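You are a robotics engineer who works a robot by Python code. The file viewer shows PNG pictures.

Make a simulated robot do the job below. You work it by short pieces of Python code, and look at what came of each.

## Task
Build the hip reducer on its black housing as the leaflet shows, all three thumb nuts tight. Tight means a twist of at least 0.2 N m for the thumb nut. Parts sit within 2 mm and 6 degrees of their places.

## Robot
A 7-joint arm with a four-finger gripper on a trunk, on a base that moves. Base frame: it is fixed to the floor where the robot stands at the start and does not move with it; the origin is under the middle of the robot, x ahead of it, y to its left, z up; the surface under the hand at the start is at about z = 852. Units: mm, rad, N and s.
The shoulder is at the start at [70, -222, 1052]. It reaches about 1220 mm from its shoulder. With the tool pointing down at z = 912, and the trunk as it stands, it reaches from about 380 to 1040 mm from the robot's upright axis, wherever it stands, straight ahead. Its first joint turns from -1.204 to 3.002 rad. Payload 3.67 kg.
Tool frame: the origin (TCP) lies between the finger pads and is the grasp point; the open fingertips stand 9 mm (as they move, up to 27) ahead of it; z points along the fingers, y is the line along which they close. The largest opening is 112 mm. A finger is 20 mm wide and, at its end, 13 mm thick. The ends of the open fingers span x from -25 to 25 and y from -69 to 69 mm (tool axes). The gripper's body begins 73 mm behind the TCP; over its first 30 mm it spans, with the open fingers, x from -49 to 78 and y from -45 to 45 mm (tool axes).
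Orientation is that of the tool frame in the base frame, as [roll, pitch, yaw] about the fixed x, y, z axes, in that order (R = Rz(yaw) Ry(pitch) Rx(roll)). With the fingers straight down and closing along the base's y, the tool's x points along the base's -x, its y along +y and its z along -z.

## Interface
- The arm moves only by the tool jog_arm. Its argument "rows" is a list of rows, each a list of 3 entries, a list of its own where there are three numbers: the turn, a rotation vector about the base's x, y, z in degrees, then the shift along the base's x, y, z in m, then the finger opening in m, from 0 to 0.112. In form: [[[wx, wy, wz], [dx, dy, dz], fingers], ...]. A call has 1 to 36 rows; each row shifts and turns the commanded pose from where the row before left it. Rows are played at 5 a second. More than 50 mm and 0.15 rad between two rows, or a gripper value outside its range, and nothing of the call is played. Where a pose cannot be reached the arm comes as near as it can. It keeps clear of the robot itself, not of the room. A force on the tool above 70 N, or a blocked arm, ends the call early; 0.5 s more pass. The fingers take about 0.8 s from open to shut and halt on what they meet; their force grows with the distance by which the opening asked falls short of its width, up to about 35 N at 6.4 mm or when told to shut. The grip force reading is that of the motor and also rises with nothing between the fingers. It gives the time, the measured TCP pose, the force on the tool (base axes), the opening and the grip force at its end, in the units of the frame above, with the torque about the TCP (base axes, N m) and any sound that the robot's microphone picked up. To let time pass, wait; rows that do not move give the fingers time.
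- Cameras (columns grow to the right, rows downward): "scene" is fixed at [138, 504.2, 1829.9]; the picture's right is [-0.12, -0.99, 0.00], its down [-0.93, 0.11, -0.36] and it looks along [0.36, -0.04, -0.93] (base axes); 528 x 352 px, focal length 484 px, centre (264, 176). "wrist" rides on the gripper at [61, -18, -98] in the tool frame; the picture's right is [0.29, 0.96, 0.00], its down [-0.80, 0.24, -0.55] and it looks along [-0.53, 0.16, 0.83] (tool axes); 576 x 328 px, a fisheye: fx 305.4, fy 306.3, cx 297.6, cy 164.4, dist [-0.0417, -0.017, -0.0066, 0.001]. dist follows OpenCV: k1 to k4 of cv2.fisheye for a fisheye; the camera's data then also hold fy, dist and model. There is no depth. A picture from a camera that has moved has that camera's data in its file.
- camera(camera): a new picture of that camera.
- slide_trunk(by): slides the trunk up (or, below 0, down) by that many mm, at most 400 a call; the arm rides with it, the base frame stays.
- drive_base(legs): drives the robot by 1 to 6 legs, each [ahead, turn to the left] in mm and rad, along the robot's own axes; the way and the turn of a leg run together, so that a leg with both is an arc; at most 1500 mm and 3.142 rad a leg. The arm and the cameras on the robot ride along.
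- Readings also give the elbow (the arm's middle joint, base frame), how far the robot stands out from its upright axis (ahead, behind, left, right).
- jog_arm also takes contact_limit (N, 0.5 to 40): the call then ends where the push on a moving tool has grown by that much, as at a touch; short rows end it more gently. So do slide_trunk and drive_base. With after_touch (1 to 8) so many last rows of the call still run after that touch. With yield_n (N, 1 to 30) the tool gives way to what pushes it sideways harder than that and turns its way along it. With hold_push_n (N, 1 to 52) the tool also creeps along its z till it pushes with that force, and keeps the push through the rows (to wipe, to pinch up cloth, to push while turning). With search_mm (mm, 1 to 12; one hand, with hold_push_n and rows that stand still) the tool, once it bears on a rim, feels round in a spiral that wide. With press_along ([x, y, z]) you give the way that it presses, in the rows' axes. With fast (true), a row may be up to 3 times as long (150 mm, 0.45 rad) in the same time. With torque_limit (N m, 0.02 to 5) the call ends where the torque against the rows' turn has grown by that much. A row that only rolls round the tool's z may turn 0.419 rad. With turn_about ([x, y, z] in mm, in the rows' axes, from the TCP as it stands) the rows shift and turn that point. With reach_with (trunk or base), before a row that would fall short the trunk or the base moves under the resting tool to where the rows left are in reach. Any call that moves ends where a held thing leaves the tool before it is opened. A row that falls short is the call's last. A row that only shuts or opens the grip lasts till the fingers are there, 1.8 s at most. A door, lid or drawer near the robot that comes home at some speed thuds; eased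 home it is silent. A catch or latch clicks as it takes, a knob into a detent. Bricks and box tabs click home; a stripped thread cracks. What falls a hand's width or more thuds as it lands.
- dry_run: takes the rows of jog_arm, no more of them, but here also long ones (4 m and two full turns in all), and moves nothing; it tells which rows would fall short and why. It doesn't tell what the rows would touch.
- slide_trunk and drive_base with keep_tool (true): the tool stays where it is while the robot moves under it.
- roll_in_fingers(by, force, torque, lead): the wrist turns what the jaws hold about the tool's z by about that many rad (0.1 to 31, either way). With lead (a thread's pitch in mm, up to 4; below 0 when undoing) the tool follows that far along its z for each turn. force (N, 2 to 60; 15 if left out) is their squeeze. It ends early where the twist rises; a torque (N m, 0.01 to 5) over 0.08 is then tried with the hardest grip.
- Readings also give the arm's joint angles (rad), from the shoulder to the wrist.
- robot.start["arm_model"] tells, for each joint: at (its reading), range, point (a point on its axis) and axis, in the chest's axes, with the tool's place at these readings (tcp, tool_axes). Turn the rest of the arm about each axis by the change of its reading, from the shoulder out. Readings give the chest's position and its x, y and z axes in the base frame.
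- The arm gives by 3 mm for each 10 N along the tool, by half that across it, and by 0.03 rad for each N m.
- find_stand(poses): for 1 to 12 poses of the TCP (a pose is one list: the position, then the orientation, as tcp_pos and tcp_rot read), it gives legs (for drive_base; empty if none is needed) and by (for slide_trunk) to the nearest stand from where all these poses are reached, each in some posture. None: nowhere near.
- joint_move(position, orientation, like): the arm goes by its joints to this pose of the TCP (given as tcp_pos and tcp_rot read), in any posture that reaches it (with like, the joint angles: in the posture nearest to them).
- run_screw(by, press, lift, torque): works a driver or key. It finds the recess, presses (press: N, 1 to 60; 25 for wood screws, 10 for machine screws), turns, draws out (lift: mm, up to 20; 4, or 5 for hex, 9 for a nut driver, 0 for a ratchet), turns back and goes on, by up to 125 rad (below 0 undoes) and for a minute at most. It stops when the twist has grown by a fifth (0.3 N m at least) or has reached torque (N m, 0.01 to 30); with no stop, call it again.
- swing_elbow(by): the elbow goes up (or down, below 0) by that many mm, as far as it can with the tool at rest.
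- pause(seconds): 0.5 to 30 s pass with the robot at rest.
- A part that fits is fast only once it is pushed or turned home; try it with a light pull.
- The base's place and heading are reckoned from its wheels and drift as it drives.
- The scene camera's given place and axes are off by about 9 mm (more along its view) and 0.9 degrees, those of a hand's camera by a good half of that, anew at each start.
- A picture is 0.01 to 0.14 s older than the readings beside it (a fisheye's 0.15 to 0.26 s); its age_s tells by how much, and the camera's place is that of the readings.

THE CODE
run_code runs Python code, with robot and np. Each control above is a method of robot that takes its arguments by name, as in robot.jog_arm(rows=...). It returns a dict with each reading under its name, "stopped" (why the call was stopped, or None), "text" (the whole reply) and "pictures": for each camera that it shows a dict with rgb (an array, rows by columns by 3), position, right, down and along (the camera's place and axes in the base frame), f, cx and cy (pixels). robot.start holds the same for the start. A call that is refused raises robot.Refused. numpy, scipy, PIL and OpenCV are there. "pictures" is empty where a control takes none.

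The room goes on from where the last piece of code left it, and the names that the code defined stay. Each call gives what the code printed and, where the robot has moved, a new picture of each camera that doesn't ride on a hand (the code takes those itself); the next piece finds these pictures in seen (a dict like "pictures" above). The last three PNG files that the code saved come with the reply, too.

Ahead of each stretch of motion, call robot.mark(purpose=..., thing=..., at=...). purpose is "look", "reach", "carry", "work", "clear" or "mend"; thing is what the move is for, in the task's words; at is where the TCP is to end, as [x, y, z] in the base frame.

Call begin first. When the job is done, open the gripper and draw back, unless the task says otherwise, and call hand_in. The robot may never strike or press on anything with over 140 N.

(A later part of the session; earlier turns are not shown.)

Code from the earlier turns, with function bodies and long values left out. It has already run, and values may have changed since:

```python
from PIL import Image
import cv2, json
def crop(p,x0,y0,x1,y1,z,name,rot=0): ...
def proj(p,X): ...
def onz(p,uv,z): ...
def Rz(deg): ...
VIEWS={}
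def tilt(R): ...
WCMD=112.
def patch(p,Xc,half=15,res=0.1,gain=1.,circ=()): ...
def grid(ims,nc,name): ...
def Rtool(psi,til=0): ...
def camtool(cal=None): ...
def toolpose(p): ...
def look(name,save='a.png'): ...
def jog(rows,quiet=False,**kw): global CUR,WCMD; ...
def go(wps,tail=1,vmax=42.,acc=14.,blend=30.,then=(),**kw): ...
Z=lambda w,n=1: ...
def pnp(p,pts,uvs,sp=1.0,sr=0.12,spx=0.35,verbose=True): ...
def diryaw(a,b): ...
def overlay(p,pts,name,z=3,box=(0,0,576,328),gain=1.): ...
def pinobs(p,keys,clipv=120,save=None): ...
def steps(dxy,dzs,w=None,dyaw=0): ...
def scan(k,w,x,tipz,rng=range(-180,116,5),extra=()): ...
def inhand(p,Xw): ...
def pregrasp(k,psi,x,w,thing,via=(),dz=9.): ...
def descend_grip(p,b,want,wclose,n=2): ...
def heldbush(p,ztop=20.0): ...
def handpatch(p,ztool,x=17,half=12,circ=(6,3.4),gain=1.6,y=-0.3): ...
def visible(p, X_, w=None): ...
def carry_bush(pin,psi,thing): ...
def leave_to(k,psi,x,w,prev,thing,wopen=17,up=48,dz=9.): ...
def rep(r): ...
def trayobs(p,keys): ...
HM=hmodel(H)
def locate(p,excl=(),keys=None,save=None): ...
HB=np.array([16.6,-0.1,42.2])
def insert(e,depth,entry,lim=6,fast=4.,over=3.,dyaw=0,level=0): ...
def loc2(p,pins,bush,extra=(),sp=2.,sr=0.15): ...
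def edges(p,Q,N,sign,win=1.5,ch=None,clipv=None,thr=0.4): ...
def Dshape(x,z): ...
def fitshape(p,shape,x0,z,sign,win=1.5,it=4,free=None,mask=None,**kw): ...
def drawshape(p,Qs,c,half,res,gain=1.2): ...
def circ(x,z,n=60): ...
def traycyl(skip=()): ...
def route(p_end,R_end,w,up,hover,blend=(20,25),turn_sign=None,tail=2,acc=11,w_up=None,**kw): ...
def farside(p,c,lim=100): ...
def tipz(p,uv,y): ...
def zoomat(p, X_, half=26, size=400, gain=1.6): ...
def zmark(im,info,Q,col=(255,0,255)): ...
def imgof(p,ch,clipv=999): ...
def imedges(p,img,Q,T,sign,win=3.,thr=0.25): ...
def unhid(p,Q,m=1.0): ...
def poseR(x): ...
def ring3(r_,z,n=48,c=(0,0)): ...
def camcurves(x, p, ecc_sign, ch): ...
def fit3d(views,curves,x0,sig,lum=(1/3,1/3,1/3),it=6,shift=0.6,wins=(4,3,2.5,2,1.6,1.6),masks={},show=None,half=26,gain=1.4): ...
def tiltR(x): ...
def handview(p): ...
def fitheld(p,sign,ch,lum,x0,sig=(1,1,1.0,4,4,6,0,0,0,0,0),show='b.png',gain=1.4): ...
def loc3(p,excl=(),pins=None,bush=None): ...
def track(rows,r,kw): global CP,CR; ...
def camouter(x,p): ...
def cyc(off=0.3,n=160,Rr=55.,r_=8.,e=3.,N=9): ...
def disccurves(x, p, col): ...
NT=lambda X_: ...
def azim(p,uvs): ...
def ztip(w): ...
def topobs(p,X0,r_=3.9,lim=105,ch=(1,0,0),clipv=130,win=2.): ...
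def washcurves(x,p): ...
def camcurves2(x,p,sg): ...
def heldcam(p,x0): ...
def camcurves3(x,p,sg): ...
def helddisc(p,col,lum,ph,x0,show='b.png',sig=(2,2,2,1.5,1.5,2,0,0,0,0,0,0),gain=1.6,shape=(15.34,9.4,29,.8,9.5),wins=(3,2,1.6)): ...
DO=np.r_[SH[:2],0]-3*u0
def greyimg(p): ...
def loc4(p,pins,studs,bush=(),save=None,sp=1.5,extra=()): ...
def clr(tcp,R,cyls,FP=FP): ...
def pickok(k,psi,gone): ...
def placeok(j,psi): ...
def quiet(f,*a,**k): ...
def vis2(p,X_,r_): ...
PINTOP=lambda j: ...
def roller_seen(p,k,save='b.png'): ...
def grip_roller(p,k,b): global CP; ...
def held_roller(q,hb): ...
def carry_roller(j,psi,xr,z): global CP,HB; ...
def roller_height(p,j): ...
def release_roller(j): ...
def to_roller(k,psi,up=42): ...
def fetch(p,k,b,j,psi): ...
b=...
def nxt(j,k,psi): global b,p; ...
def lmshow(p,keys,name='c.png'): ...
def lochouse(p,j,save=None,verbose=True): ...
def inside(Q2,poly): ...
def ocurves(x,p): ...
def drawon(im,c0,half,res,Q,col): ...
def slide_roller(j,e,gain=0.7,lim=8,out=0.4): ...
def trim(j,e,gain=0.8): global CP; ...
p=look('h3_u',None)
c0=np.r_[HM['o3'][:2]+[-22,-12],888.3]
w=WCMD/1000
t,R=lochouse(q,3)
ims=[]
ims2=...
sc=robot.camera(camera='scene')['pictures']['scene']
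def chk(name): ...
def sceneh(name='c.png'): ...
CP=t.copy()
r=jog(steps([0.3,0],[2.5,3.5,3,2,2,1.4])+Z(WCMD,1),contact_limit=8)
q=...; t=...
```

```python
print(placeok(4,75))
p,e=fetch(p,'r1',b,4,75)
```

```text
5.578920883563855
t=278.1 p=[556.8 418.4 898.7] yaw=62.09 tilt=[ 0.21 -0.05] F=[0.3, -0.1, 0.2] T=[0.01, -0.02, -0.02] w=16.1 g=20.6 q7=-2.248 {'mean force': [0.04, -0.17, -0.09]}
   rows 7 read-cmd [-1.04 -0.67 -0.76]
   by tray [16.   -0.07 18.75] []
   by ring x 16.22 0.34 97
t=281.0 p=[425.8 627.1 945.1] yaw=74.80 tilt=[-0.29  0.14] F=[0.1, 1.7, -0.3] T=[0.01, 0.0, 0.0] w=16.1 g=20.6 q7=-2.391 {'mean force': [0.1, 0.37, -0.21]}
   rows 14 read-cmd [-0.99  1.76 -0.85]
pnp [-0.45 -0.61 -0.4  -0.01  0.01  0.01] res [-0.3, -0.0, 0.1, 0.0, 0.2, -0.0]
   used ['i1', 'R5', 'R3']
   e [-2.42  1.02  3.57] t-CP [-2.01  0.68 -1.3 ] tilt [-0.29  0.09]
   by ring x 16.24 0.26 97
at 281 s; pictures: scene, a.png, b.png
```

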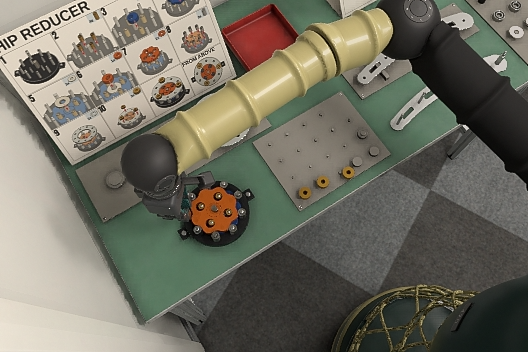

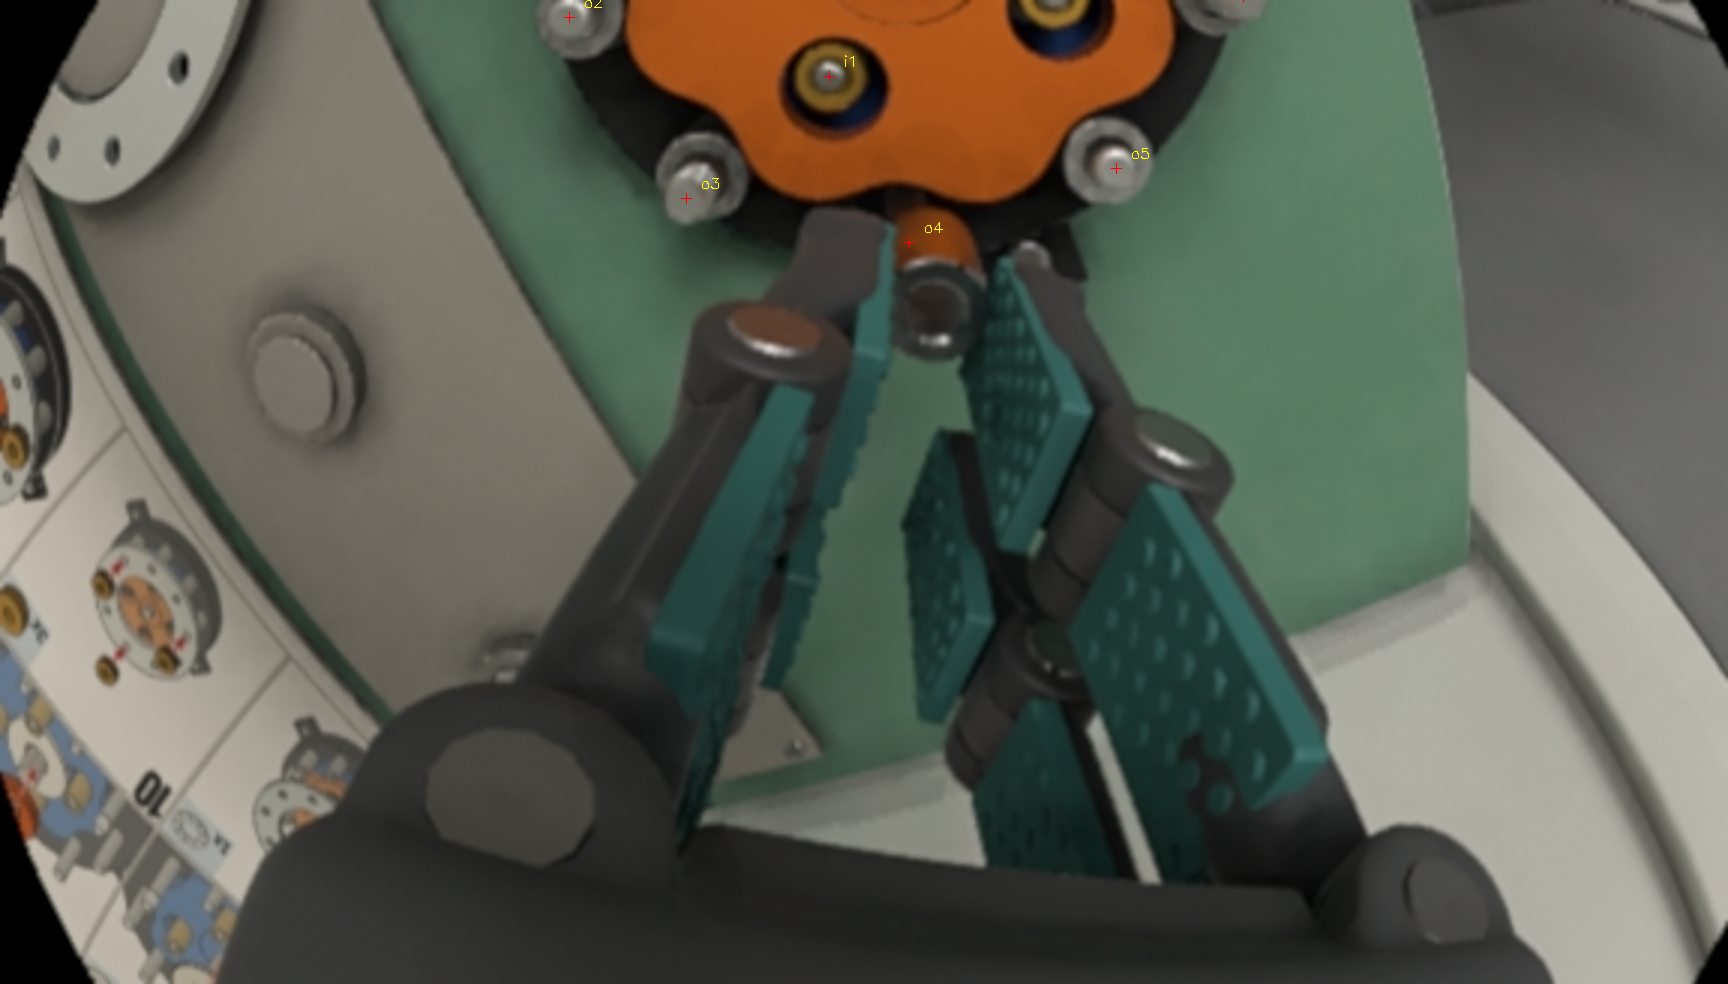

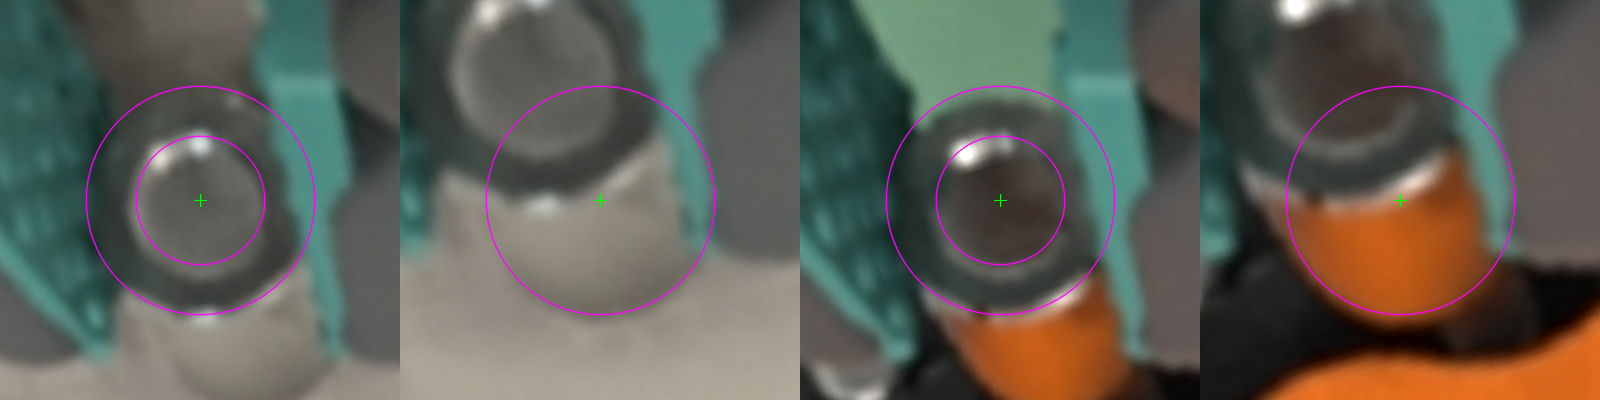

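```python
HB=np.array([16.6,-0.25,44.8]); t,R=toolpose(p); e=t+R@HB-np.r_[HM['o4'][:2],PINTOP(4)]; print(e)
jog(steps(-e[:2]*0.85,[0.5])+Z(WCMD,1),quiet=True)
p=look('h4_t',None); t,R=lochouse(p,4); e=t+R@HB-np.r_[HM['o4'][:2],PINTOP(4)]; print('   e',e); CP=t.copy()
c0=np.r_[HM['o4'][:2]+[0,-12],888.3]; ims=[]
for n in ('h3_e','rel3','h4_t'):
    im=patch(VIEWS[n],c0,24,0.09,1.1)[:530,:530].copy()
    drawon(im,c0,24,0.09,ring3(8,0,60)[0]+HM['o4'],(255,0,255)); drawon(im,c0,24,0.09,cyc(0.9,300)[0]@Rz(1.45).T+DO,(255,255,0)); ims.append(im)
grid(ims,3,'b.png')
```

```text
[-2.55  0.55  3.01]
pnp [-2.61  0.28  0.19  0.01  0.03  0.  ] res [-0.1, 0.0, 0.1, 0.1, 0.1, -0.1]
   used ['i1', 'R5', 'R3']
   e [-2.16  0.26  3.39]
at 282 s; pictures: scene, b.png
```

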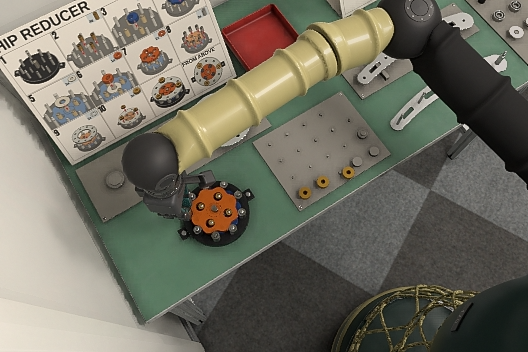

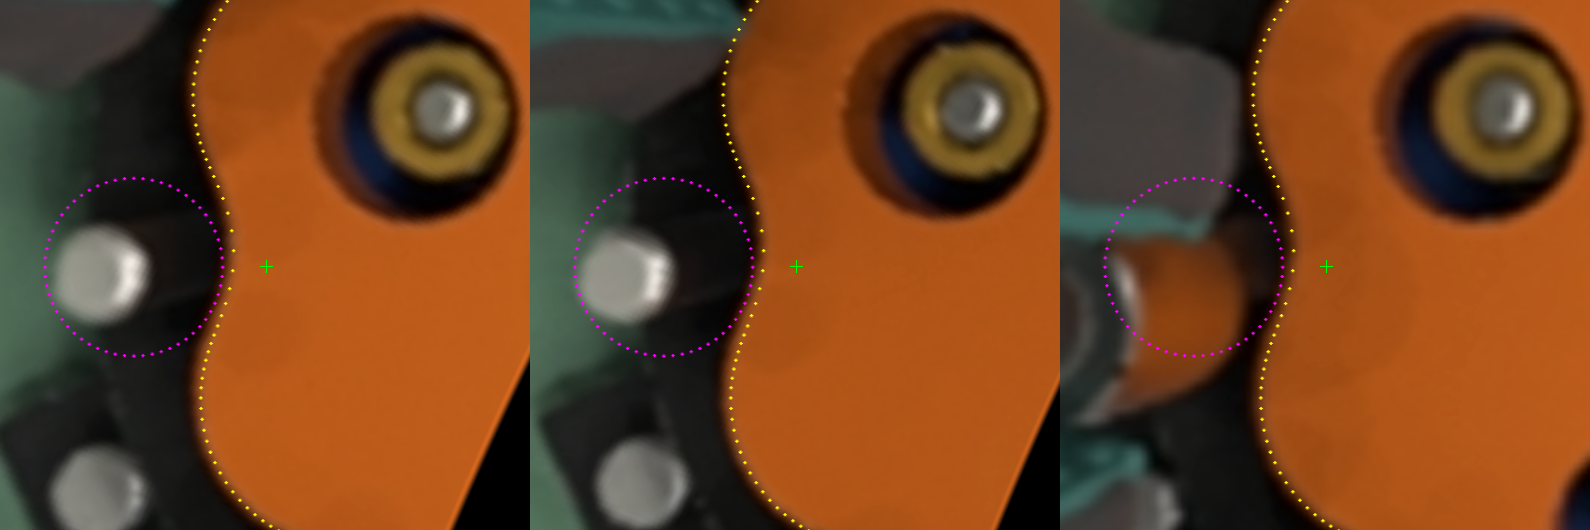

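```python
rows=steps([0.9,-0.1],[1.5,1.5,1.5,1.5,2,1.5,1.5])+Z(WCMD,1)
rows[4][1][0]-=0.0003
r=jog(rows,contact_limit=7)
q=look('h4_u',None); t,R=lochouse(q,4); print(t,t+R@HB-np.r_[HM['o4'][:2],0]); CP=t.copy(); crop(q,150,0,450,170,5,'a.png')
```

```text
t=283.3 p=[427.7 625.8 934.1] yaw=74.75 tilt=[-0.38  0.04] F=[-0.8, 1.2, 1.5] T=[0.03, 0.02, 0.01] w=16.1 g=19.8 q7=-2.393 
   rows 8 read-cmd [ 2.04 -0.08  0.2 ]
pnp [ 0.37 -1.6   0.35 -0.02 -0.    0.  ] res [-0.3, 0.1, 0.2, -0.0, 0.1, -0.1]
   used ['i1', 'R5', 'R3']
[427.67 624.89 933.69] [  0.42  -0.83 888.89]
at 283 s; pictures: scene, a.png
```

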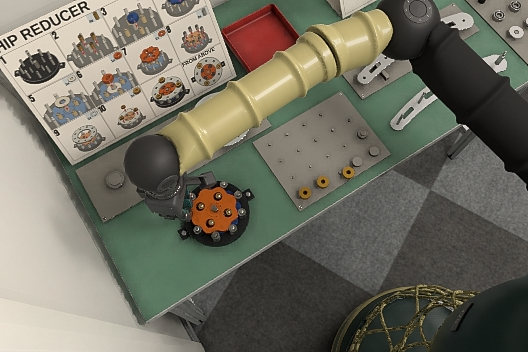

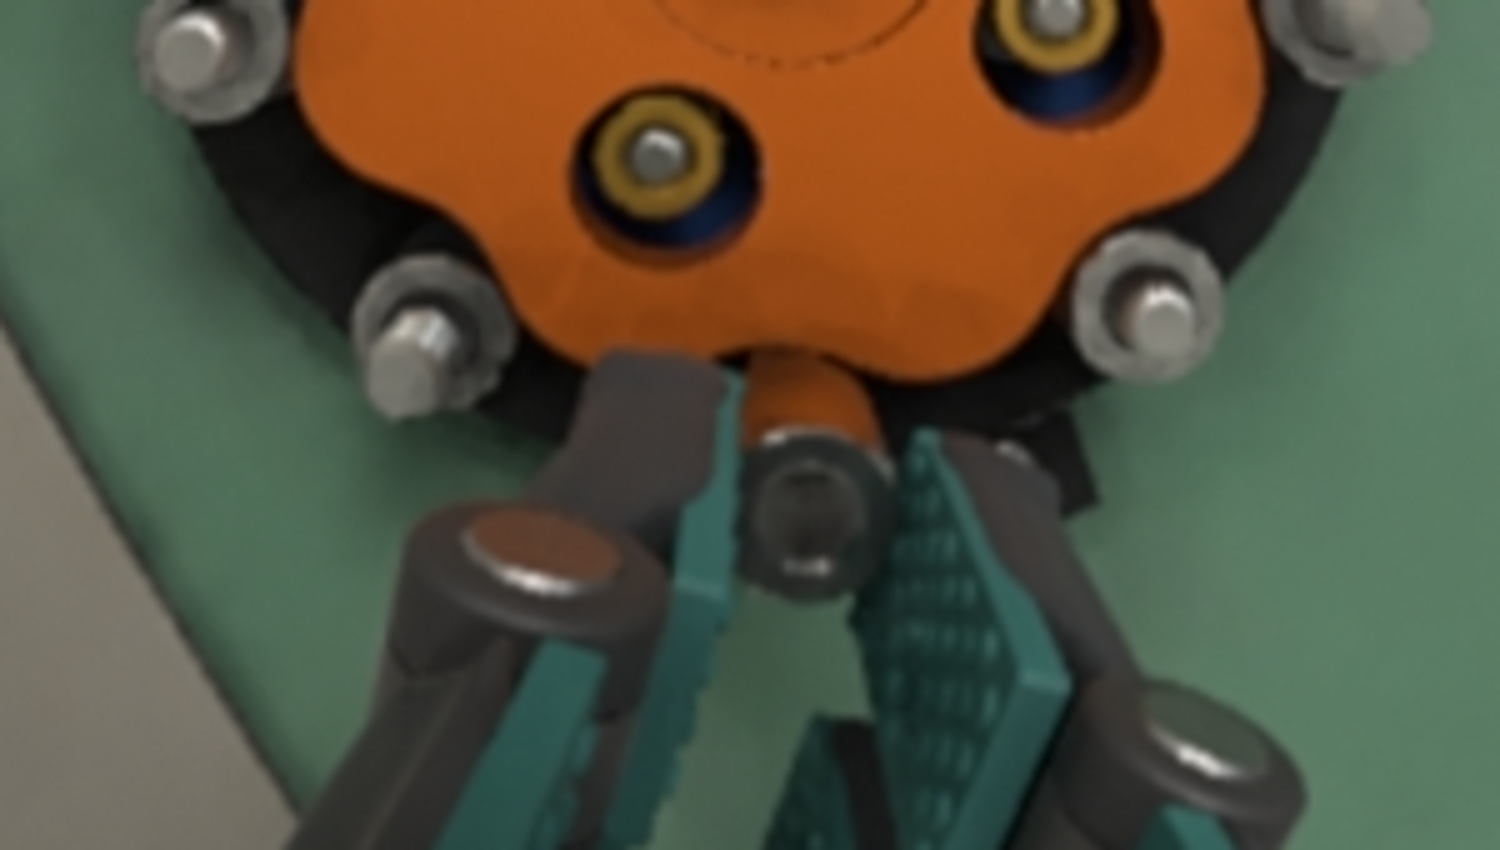

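```python
rows=steps([-0.3,1.05],[0.2,1.3,1.5,3,3.5,3,2,2.2])+Z(WCMD,1)
r=jog(rows,contact_limit=6)
q=look('h4_v',None); t,R=lochouse(q,4); print(t,t+R@HB-np.r_[HM['o4'][:2],0]); crop(q,150,0,450,170,5,'a.png')
```

```text
t=285.3 p=[427.2 625.9 917.5] yaw=74.75 tilt=[-0.39 -0.01] F=[-0.3, 0.8, 0.6] T=[-0.04, 0.02, -0.03] w=16.1 g=20.2 q7=-2.388 
   rows 9 read-cmd [-0.17 -0.04  0.51]
pnp [ 0.16 -0.73  0.7  -0.01 -0.    0.01] res [-0.1, 0.0, 0.1, -0.1, -0.0, -0.0]
   used ['i1', 'R5', 'R3']
[427.53 625.45 918.69] [  0.25  -0.32 873.91]
at 285 s; pictures: scene, a.png
```

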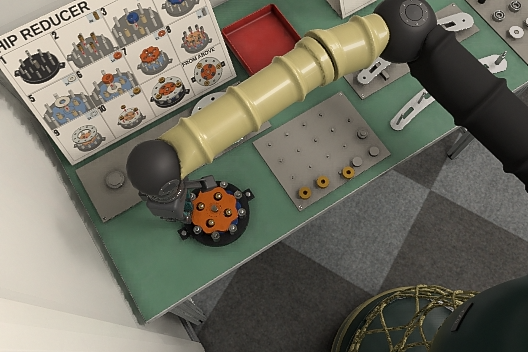

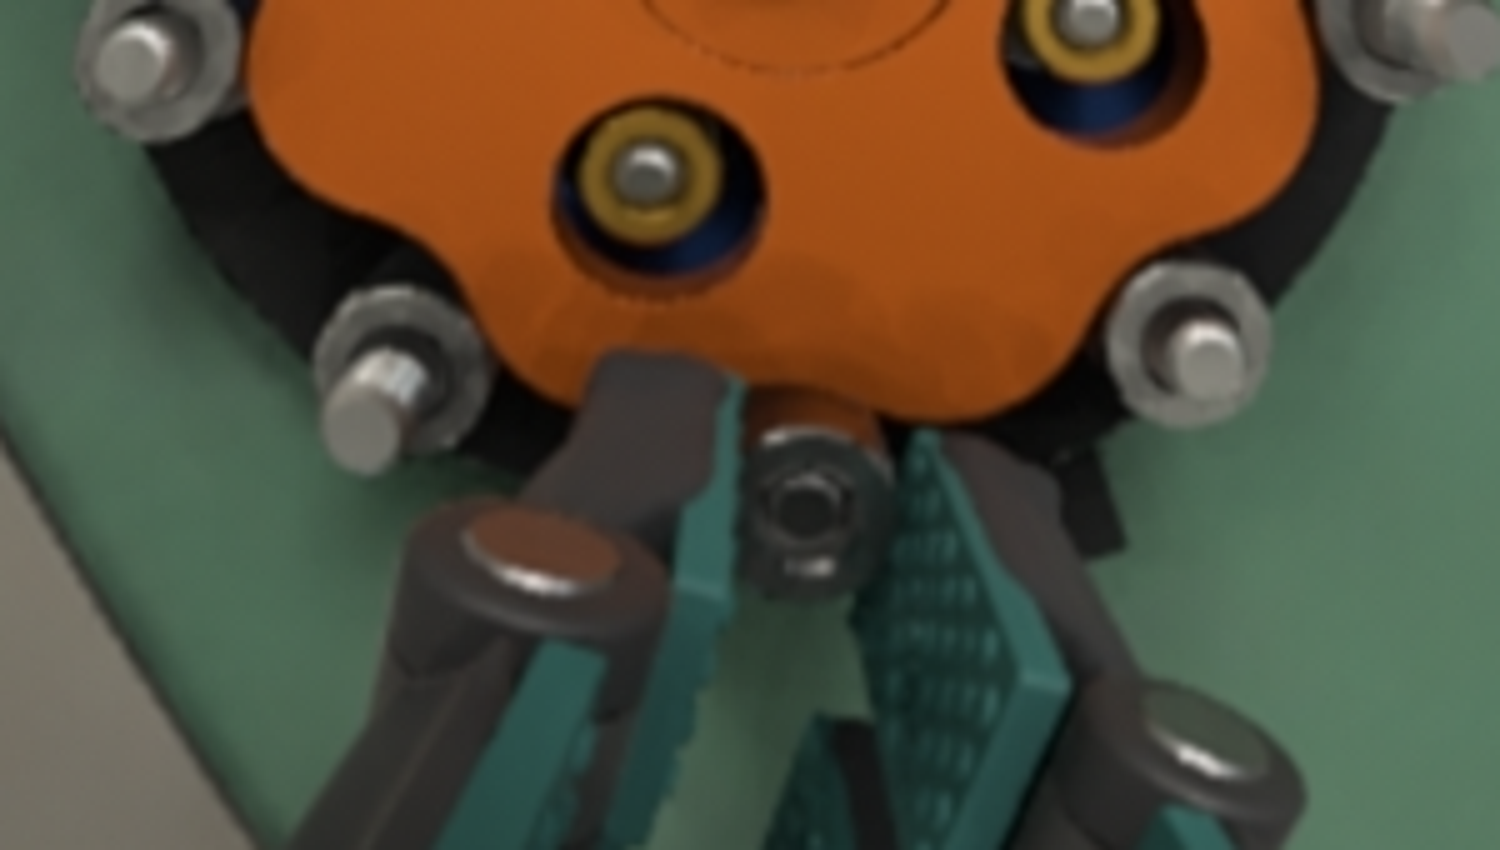

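```python
z,im=release_roller(4); grid([im],1,'c.png')
RC=np.array([638,527,870.])
ims=[zoomat(VIEWS[n],RC,80,530,1.3)[0] for n in ('h3_','h3_b','h0_','h2_','h1_','pr1')]
grid(ims,3,'b.png')
print([(n,np.round(VIEWS[n]['position'])) for n in ('h3_','h3_b','h0_','h2_','h1_','pr1')])
```

```text
roller top 888.75
[('h3_', array([ 438.,  552., 1058.])), ('h3_b', array([ 439.,  556., 1035.])), ('h0_', array([ 411.,  536., 1058.])), ('h2_', array([ 441.,  538., 1047.])), ('h1_', array([ 428.,  534., 1048.])), ('pr1', array([ 547.,  355., 1016.]))]
at 286 s; pictures: scene, c.png, b.png
```

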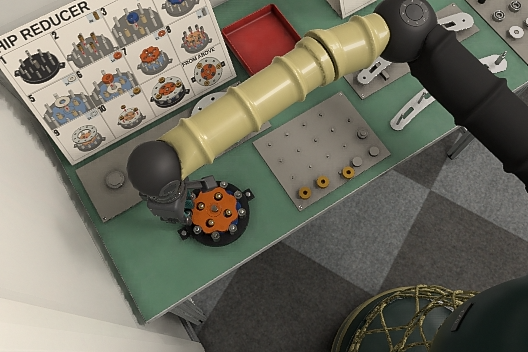

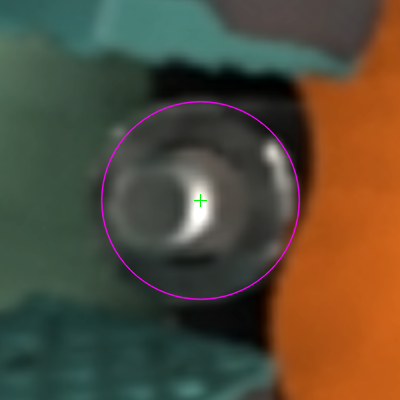

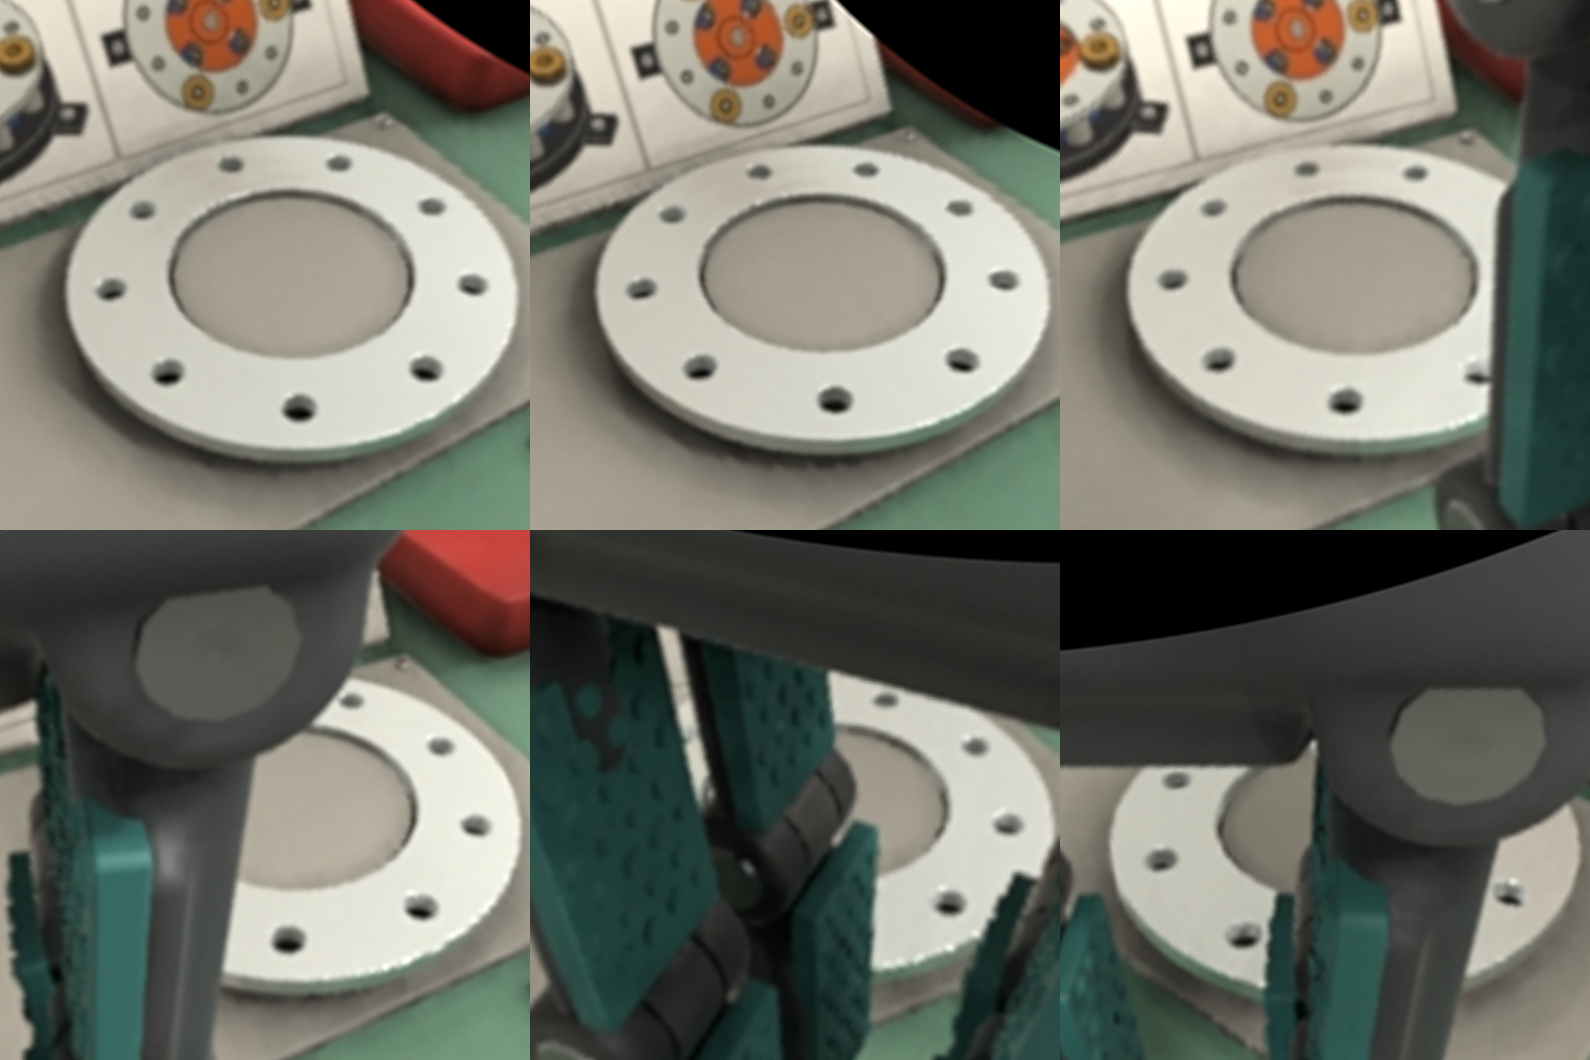

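```python
def ringcurves(x,p):
    # x: centre top(3), tilt(2), hole phase, Ro, Ri, hole r, hole circle, thickness
    R=poseR(x); c=x[:3]; cv=R.T@(p['position']-c); out=[]
    Q,T=ring3(x[6],0,120); s_=((cv-Q)[:,:2]*Q[:,:2]).sum(1)/x[6]/np.linalg.norm((cv-Q)[:,:2],axis=1)
    out.append((Q@R.T+c,T@R.T,-1,'lum',np.ones(120,bool)))
    out.append(((Q-[0,0,x[10]])@R.T+c,T@R.T,-1,'lum',s_>0.6))
    Q,T=ring3(x[7],0,80); out.append((Q@R.T+c,T@R.T,1,'lum',np.ones(80,bool)))
    for a in np.arange(9)*2*np.pi/9:
        Q,T=ring3(x[8],0,16,(x[9]*np.cos(a),x[9]*np.sin(a))); out.append((Q@R.T+c,T@R.T,1,'lum',np.ones(16,bool)))
    return out
# first guess from hole pixels in h3_
v=VIEWS['h3_']; px=np.array([(241,172),(331,250),(371,379),(341,480),(267,507),(185,467),(128,379),(118,272),(158,187)])/3.-1/3
for z in (864,868,872):
    Q=np.array([onz(v,u,z) for u in px]).reshape(9,-1); c=Q.mean(0); print(z,c,np.linalg.norm(Q-c,axis=1).mean(),np.degrees(np.arctan2(*(Q-c)[:,1::-1].T))%40)
```

```text
864 [642.86 518.   864.  ] 55.75532023153618 [14.37 13.82 14.33 13.85 14.39 14.01 14.12 13.78 14.29]
868 [638.64 518.7  868.  ] 54.60758523787707 [14.37 13.82 14.33 13.85 14.39 14.01 14.12 13.78 14.29]
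872 [634.42 519.39 872.  ] 53.45985024421792 [14.37 13.82 14.33 13.85 14.39 14.01 14.12 13.78 14.29]
at 286 s; pictures: none, as the robot has not moved
```

```python
def rc2(x,p): o=ringcurves(x,p); return [o[0]]+o[2:]
vs=[VIEWS[n] for n in ('h3_','h3_b','h3_e','h0_','rel0b','h2_','pr1','pr2')]
xr_=fit3d(vs,rc2,[640,518.5,866.7,0,0,14.1,68,37,4.5,55,5],[3,3,3,1,1,2,2,2,1,0,0],shift=0.8,show='b.png',half=80,gain=1.2)
# profiles
def prof(v,x,r_,a0,a1,zs):
    A=np.radians(np.linspace(a0,a1,40)); img=v['rgb'].astype(np.float32); out=[]
    for z in zs:
        Q=np.c_[r_*np.cos(A),r_*np.sin(A),0*A+z]+x[:3]; u=proj(v,Q).astype(np.float32)[None]; out.append(cv2.remap(img,u[...,0],u[...,1],cv2.INTER_CUBIC)[0].mean(0))
    return np.array(out)
zs=np.arange(2,-9,-0.5)
for n in ('h3_b','h3_e'):
    v=VIEWS[n]; d=xr_[:2]-v['position'][:2]; a=np.degrees(np.arctan2(d[1],d[0]))
    print(n,'z    ',zs); print('far inner',prof(v,xr_,xr_[7],a-15,a+15,zs).mean(1).round()); print('near outer',prof(v,xr_,xr_[6],a+170,a+190,zs).mean(1).round())
```

```text
fit [640.01 518.7  866.71   0.04   0.04  14.01  68.05  37.77   4.21  55.     5.  ] med 0.14 n 2157 shift [-0.13  0.06 -0.77  0.19 -0.18  0.03 -0.38  0.79 -0.12  0.56 -0.53 -0.58 -0.08  0.97  0.69 -0.87]
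h3_b z     [ 2.   1.5  1.   0.5  0.  -0.5 -1.  -1.5 -2.  -2.5 -3.  -3.5 -4.  -4.5 -5.  -5.5 -6.  -6.5 -7.  -7.5 -8.  -8.5]
far inner [147. 133. 113.  92.  74.  62.  56.  56.  62.  72.  85.  96. 104. 108. 110. 111. 111. 111. 112. 112. 113. 114.]
near outer [154. 140. 122. 104.  92.  86.  84.  85.  85.  84.  82.  76.  67.  55.  43.  35.  30.  30.  31.  33.  35.  38.]
h3_e z     [ 2.   1.5  1.   0.5  0.  -0.5 -1.  -1.5 -2.  -2.5 -3.  -3.5 -4.  -4.5 -5.  -5.5 -6.  -6.5 -7.  -7.5 -8.  -8.5]
far inner [156. 152. 142. 124. 103.  83.  67.  58.  55.  58.  67.  80.  93. 103. 109. 112. 113. 113. 113. 113. 114. 114.]
near outer [166. 161. 150. 133. 114.  99.  89.  86.  85.  86.  86.  84.  80.  73.  62.  49.  39.  33.  31.  32.  34.  36.]
at 286 s; pictures: b.png
```

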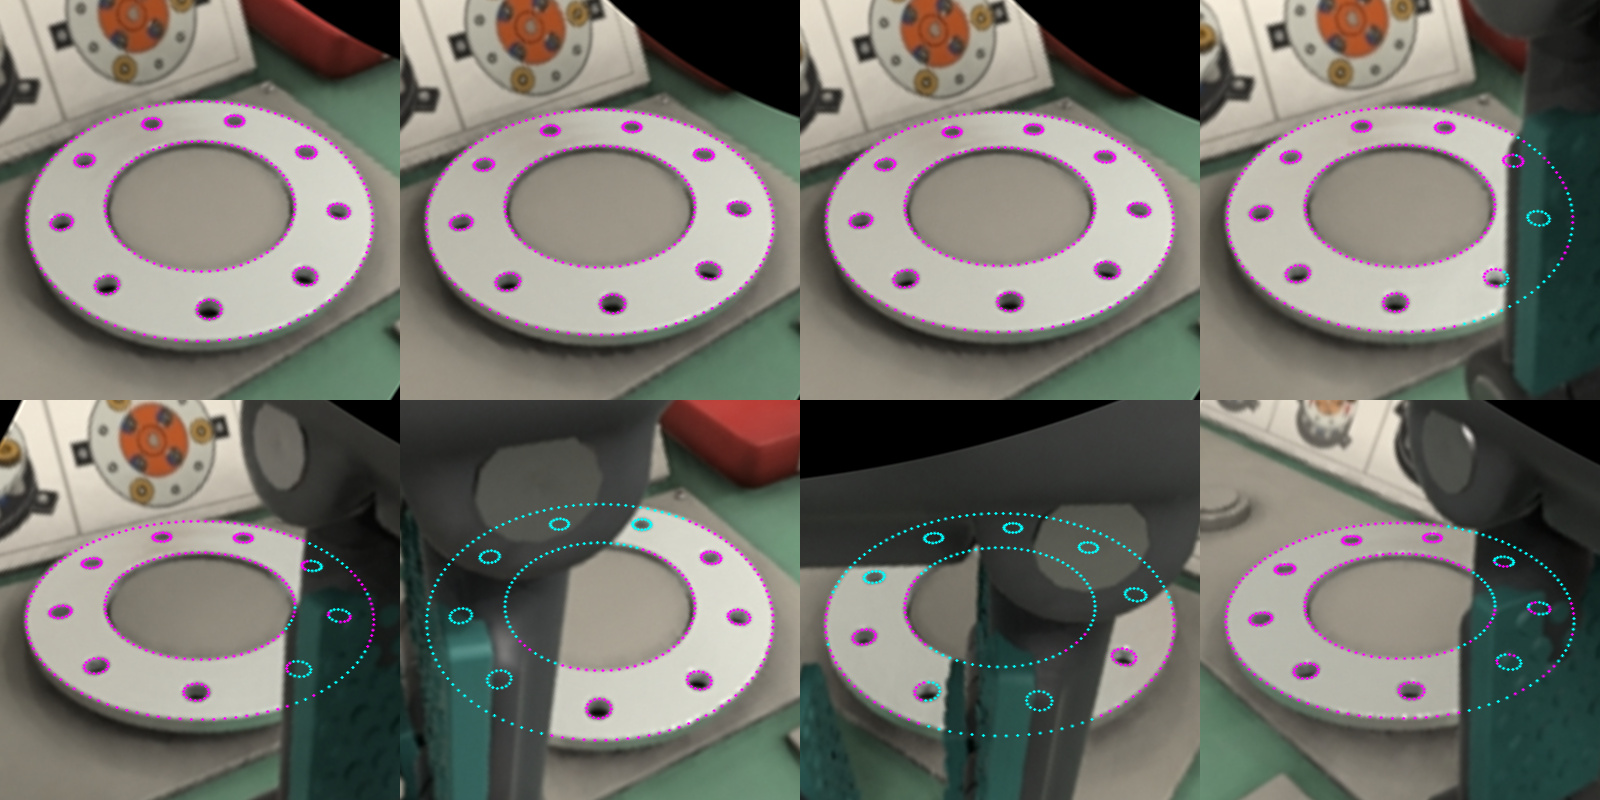

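```python
print([(w_,round(float(ztip(w_)),1)) for w_ in (22,26,30,39,44,48,50,55)])
RG0=xr_.copy(); psi=64; R=Rtool(psi); tg=np.r_[RG0[:2],RG0[2]+8+ztip(48)]-R@[0.3,-48.2,0]; print(tg)
robot.mark(purpose='reach',thing='cover ring',at=(tg-[0,0,10.8]).tolist())
route(tg,R,48,40,42,blend=(20,25),acc=11,w_up=22)
p=look('pring')
```

```text
[(22, 26.9), (26, 26.8), (30, 26.6), (39, 25.9), (44, 25.4), (48, 25.0), (50, 24.8), (55, 24.1)]
[596.82 540.1  899.7 ]
t=288.8 p=[599.6 540.3 900.4] yaw=64.21 tilt=[0.02 0.25] F=[0.4, -0.1, -0.2] T=[0.0, 0.02, -0.01] w=47.8 g=0.0 q7=-2.433 {'mean force': [0.05, -0.01, 0.05]}
   rows 12 read-cmd [2.78 0.2  0.7 ]
at 289 s; pictures: scene, a.png
```

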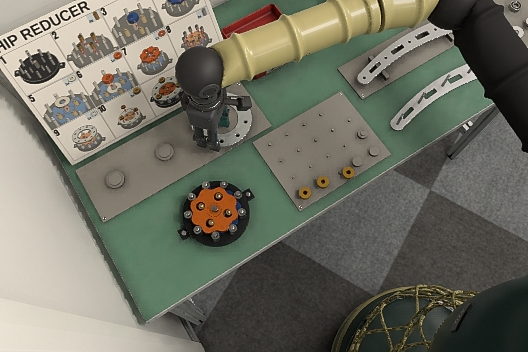

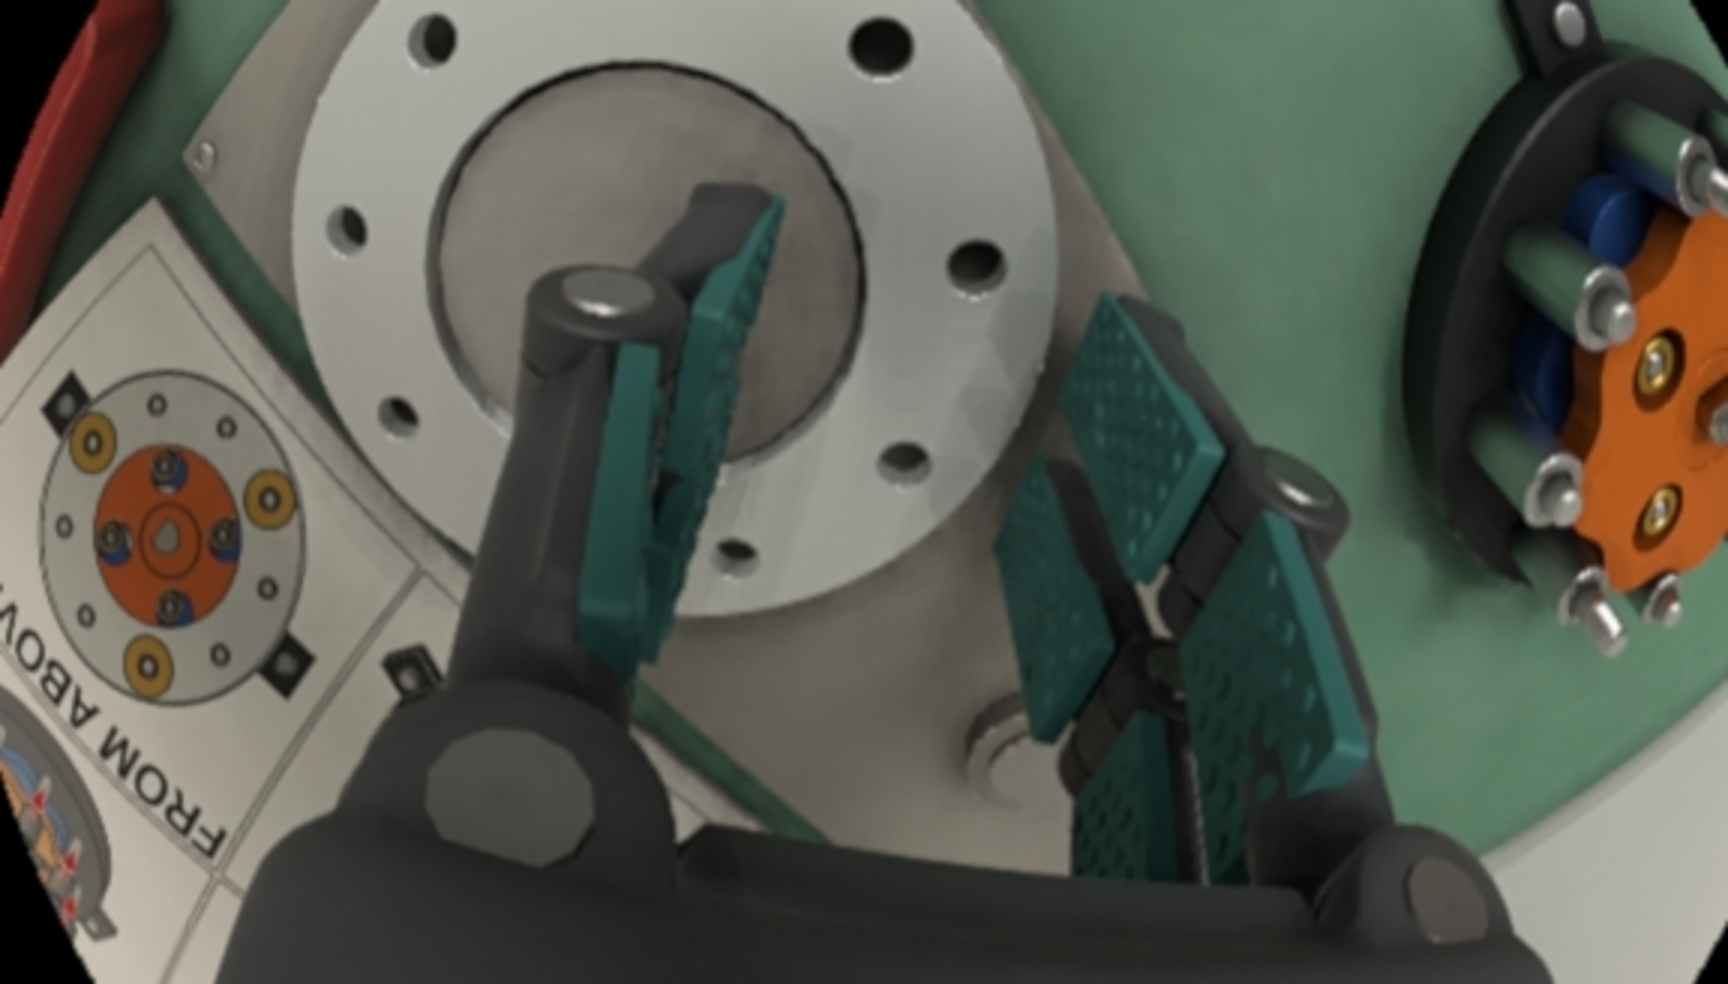

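```python
x1=fit3d([p],rc2,np.r_[RG0[:6],68,38,4.3,55,5],[3,3,3,1,1,2,1,1,1,0,0],shift=0.02,show='b.png',half=80,gain=1.2)
t,R=toolpose(p); print('in hand',inhand(p,x1[:3]),'tool',t,tilt(R), 'normal',np.degrees(R.T@poseR(x1)[:,2]))
def spig(x,p):
    Q,T=ring3(x[6],0,120); return [(Q+x[:3],T,-1,'lum',np.ones(120,bool))]
xs=fit3d([p],spig,[x1[0],x1[1],x1[2]-3,0,0,0,37.3],[0.3,0.3,2,0,0,0,1],shift=0.02,wins=(2,1.5,1.2),show='c.png',half=45)
print('spigot depth',x1[2]-xs[2])
```

```text
fit [640.44 519.61 866.62   0.06  -0.05  13.92  67.81  37.78   4.49  55.     5.  ] med 0.11 n 263 shift [-0.  0.]
in hand [  1.56 -45.24  33.84] tool [600.35 540.52 900.53] [0.06 0.28] normal [ -0.2    0.09 -57.3 ]
fit [640.53 519.56 863.41   0.     0.     0.    36.1 ] med 0.19 n 97 shift [-0. -0.]
spigot depth 3.203482503957048
at 289 s; pictures: b.png, c.png
```

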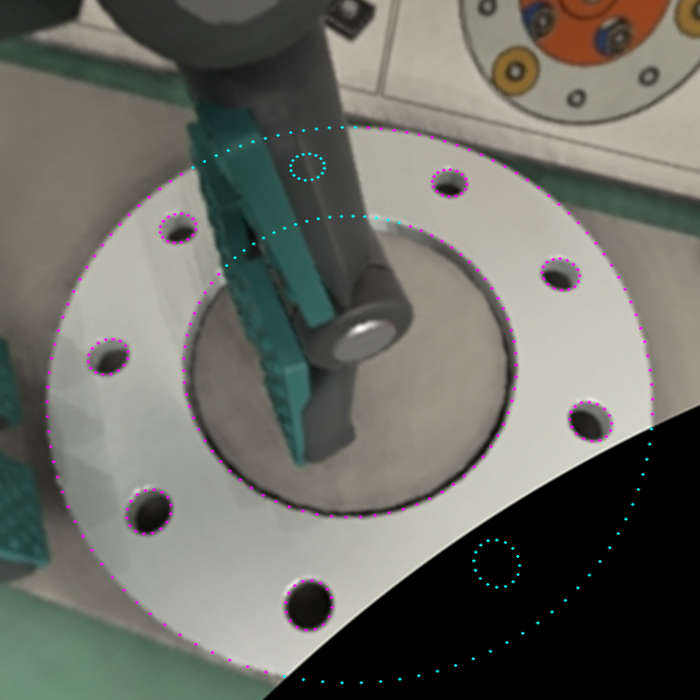

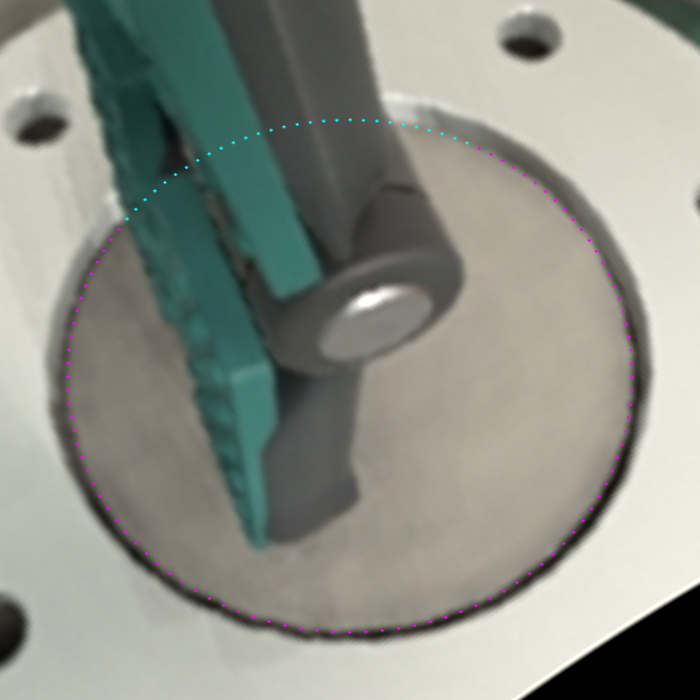

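```python
CP=t.copy(); d=R@(inhand(p,x1[:3])-[0.6,-48.2,0]); print(d)
r=jog(steps(d[:2],[3,3,2.5,1.5,1.2,1.0,0.8])+Z(48,1),contact_limit=3)
q=look('pring2'); x2=fit3d([q],rc2,x1,[3,3,3,1,1,2,0,0,0,0,0],shift=0.02); print('in hand',inhand(q,x2[:3]),np.degrees(toolpose(q)[1].T@poseR(x2)[:,2]))
```

```text
[ -3.05   0.59 -33.84]
t=290.2 p=[595.4 539.9 893.9] yaw=64.21 tilt=[0.07 0.22] F=[-1.1, 1.0, 1.4] T=[-0.02, -0.01, -0.03] w=47.8 g=0.0 q7=-2.424 {'stopped': 'stopped in row 4: the force on the tool changed by as much as was asked'}
   rows 8 read-cmd [-1.9  -1.21  6.37]
fit [639.38 519.29 868.67   0.22   0.01  14.    67.81  37.78   4.49  55.     5.  ] med 0.13 n 257 shift [-0.  0.]
in hand [  0.5  -48.92  25.  ] [ -0.09  -0.03 -57.3 ]
at 290 s; pictures: scene, a.png
```

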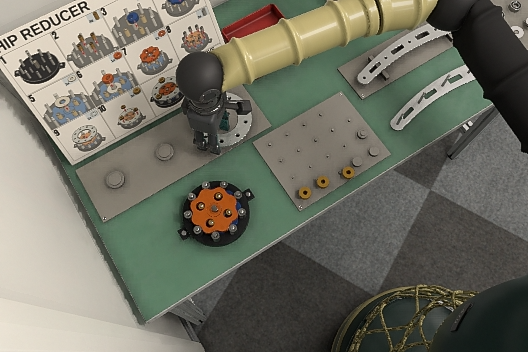

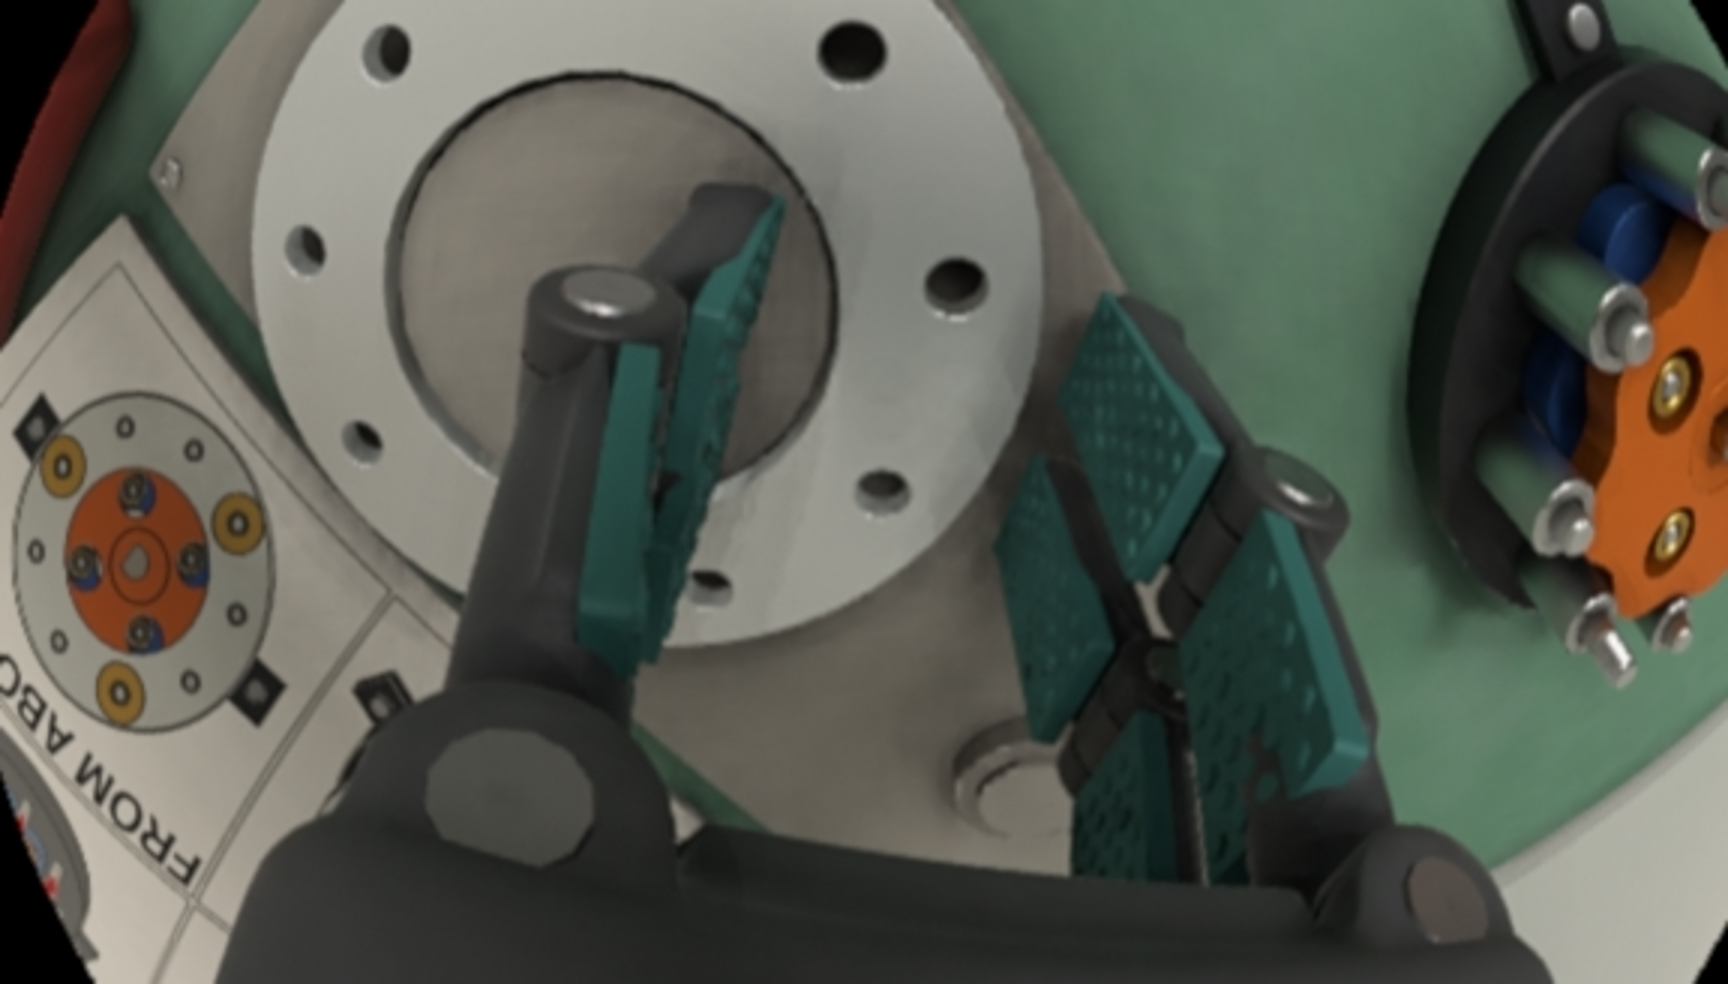

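```python
r=robot.pause(seconds=0.6); print(r['force'],r['torque'],r.get('mean force'),r['tcp_pos'])
t,R=toolpose(q); tc,_=camtool()
def tip(u,y):
    Q=np.array(onz(q,np.array(u)/3.-1/3,800)).ravel(); dq=R.T@(Q-q['position']); return tc+dq*(y-tc[1])/dq[1]
for u,y in (((1106,294),23.9),((1059,400),23.9),((1036,460),23.9),((995,547),23.9),((783,199),-23.9)): print(u,tip(u,y))
crop(q,200,40,420,200,7,'a.png')
```

```text
[-1.3, 1.1, 0.3] [-0.01, -0.01, 0.0] [-0.58, 0.11, 0.7] [595.5, 539.9, 893.9]
(1106, 294) [25.51 23.9  22.98]
(1059, 400) [ 6.51 23.9  23.88]
(1036, 460) [-4.04 23.9  22.57]
(995, 547) [-22.77  23.9   23.62]
(783, 199) [ 31.95 -23.9    1.08]
at 291 s; pictures: scene, a.png
```

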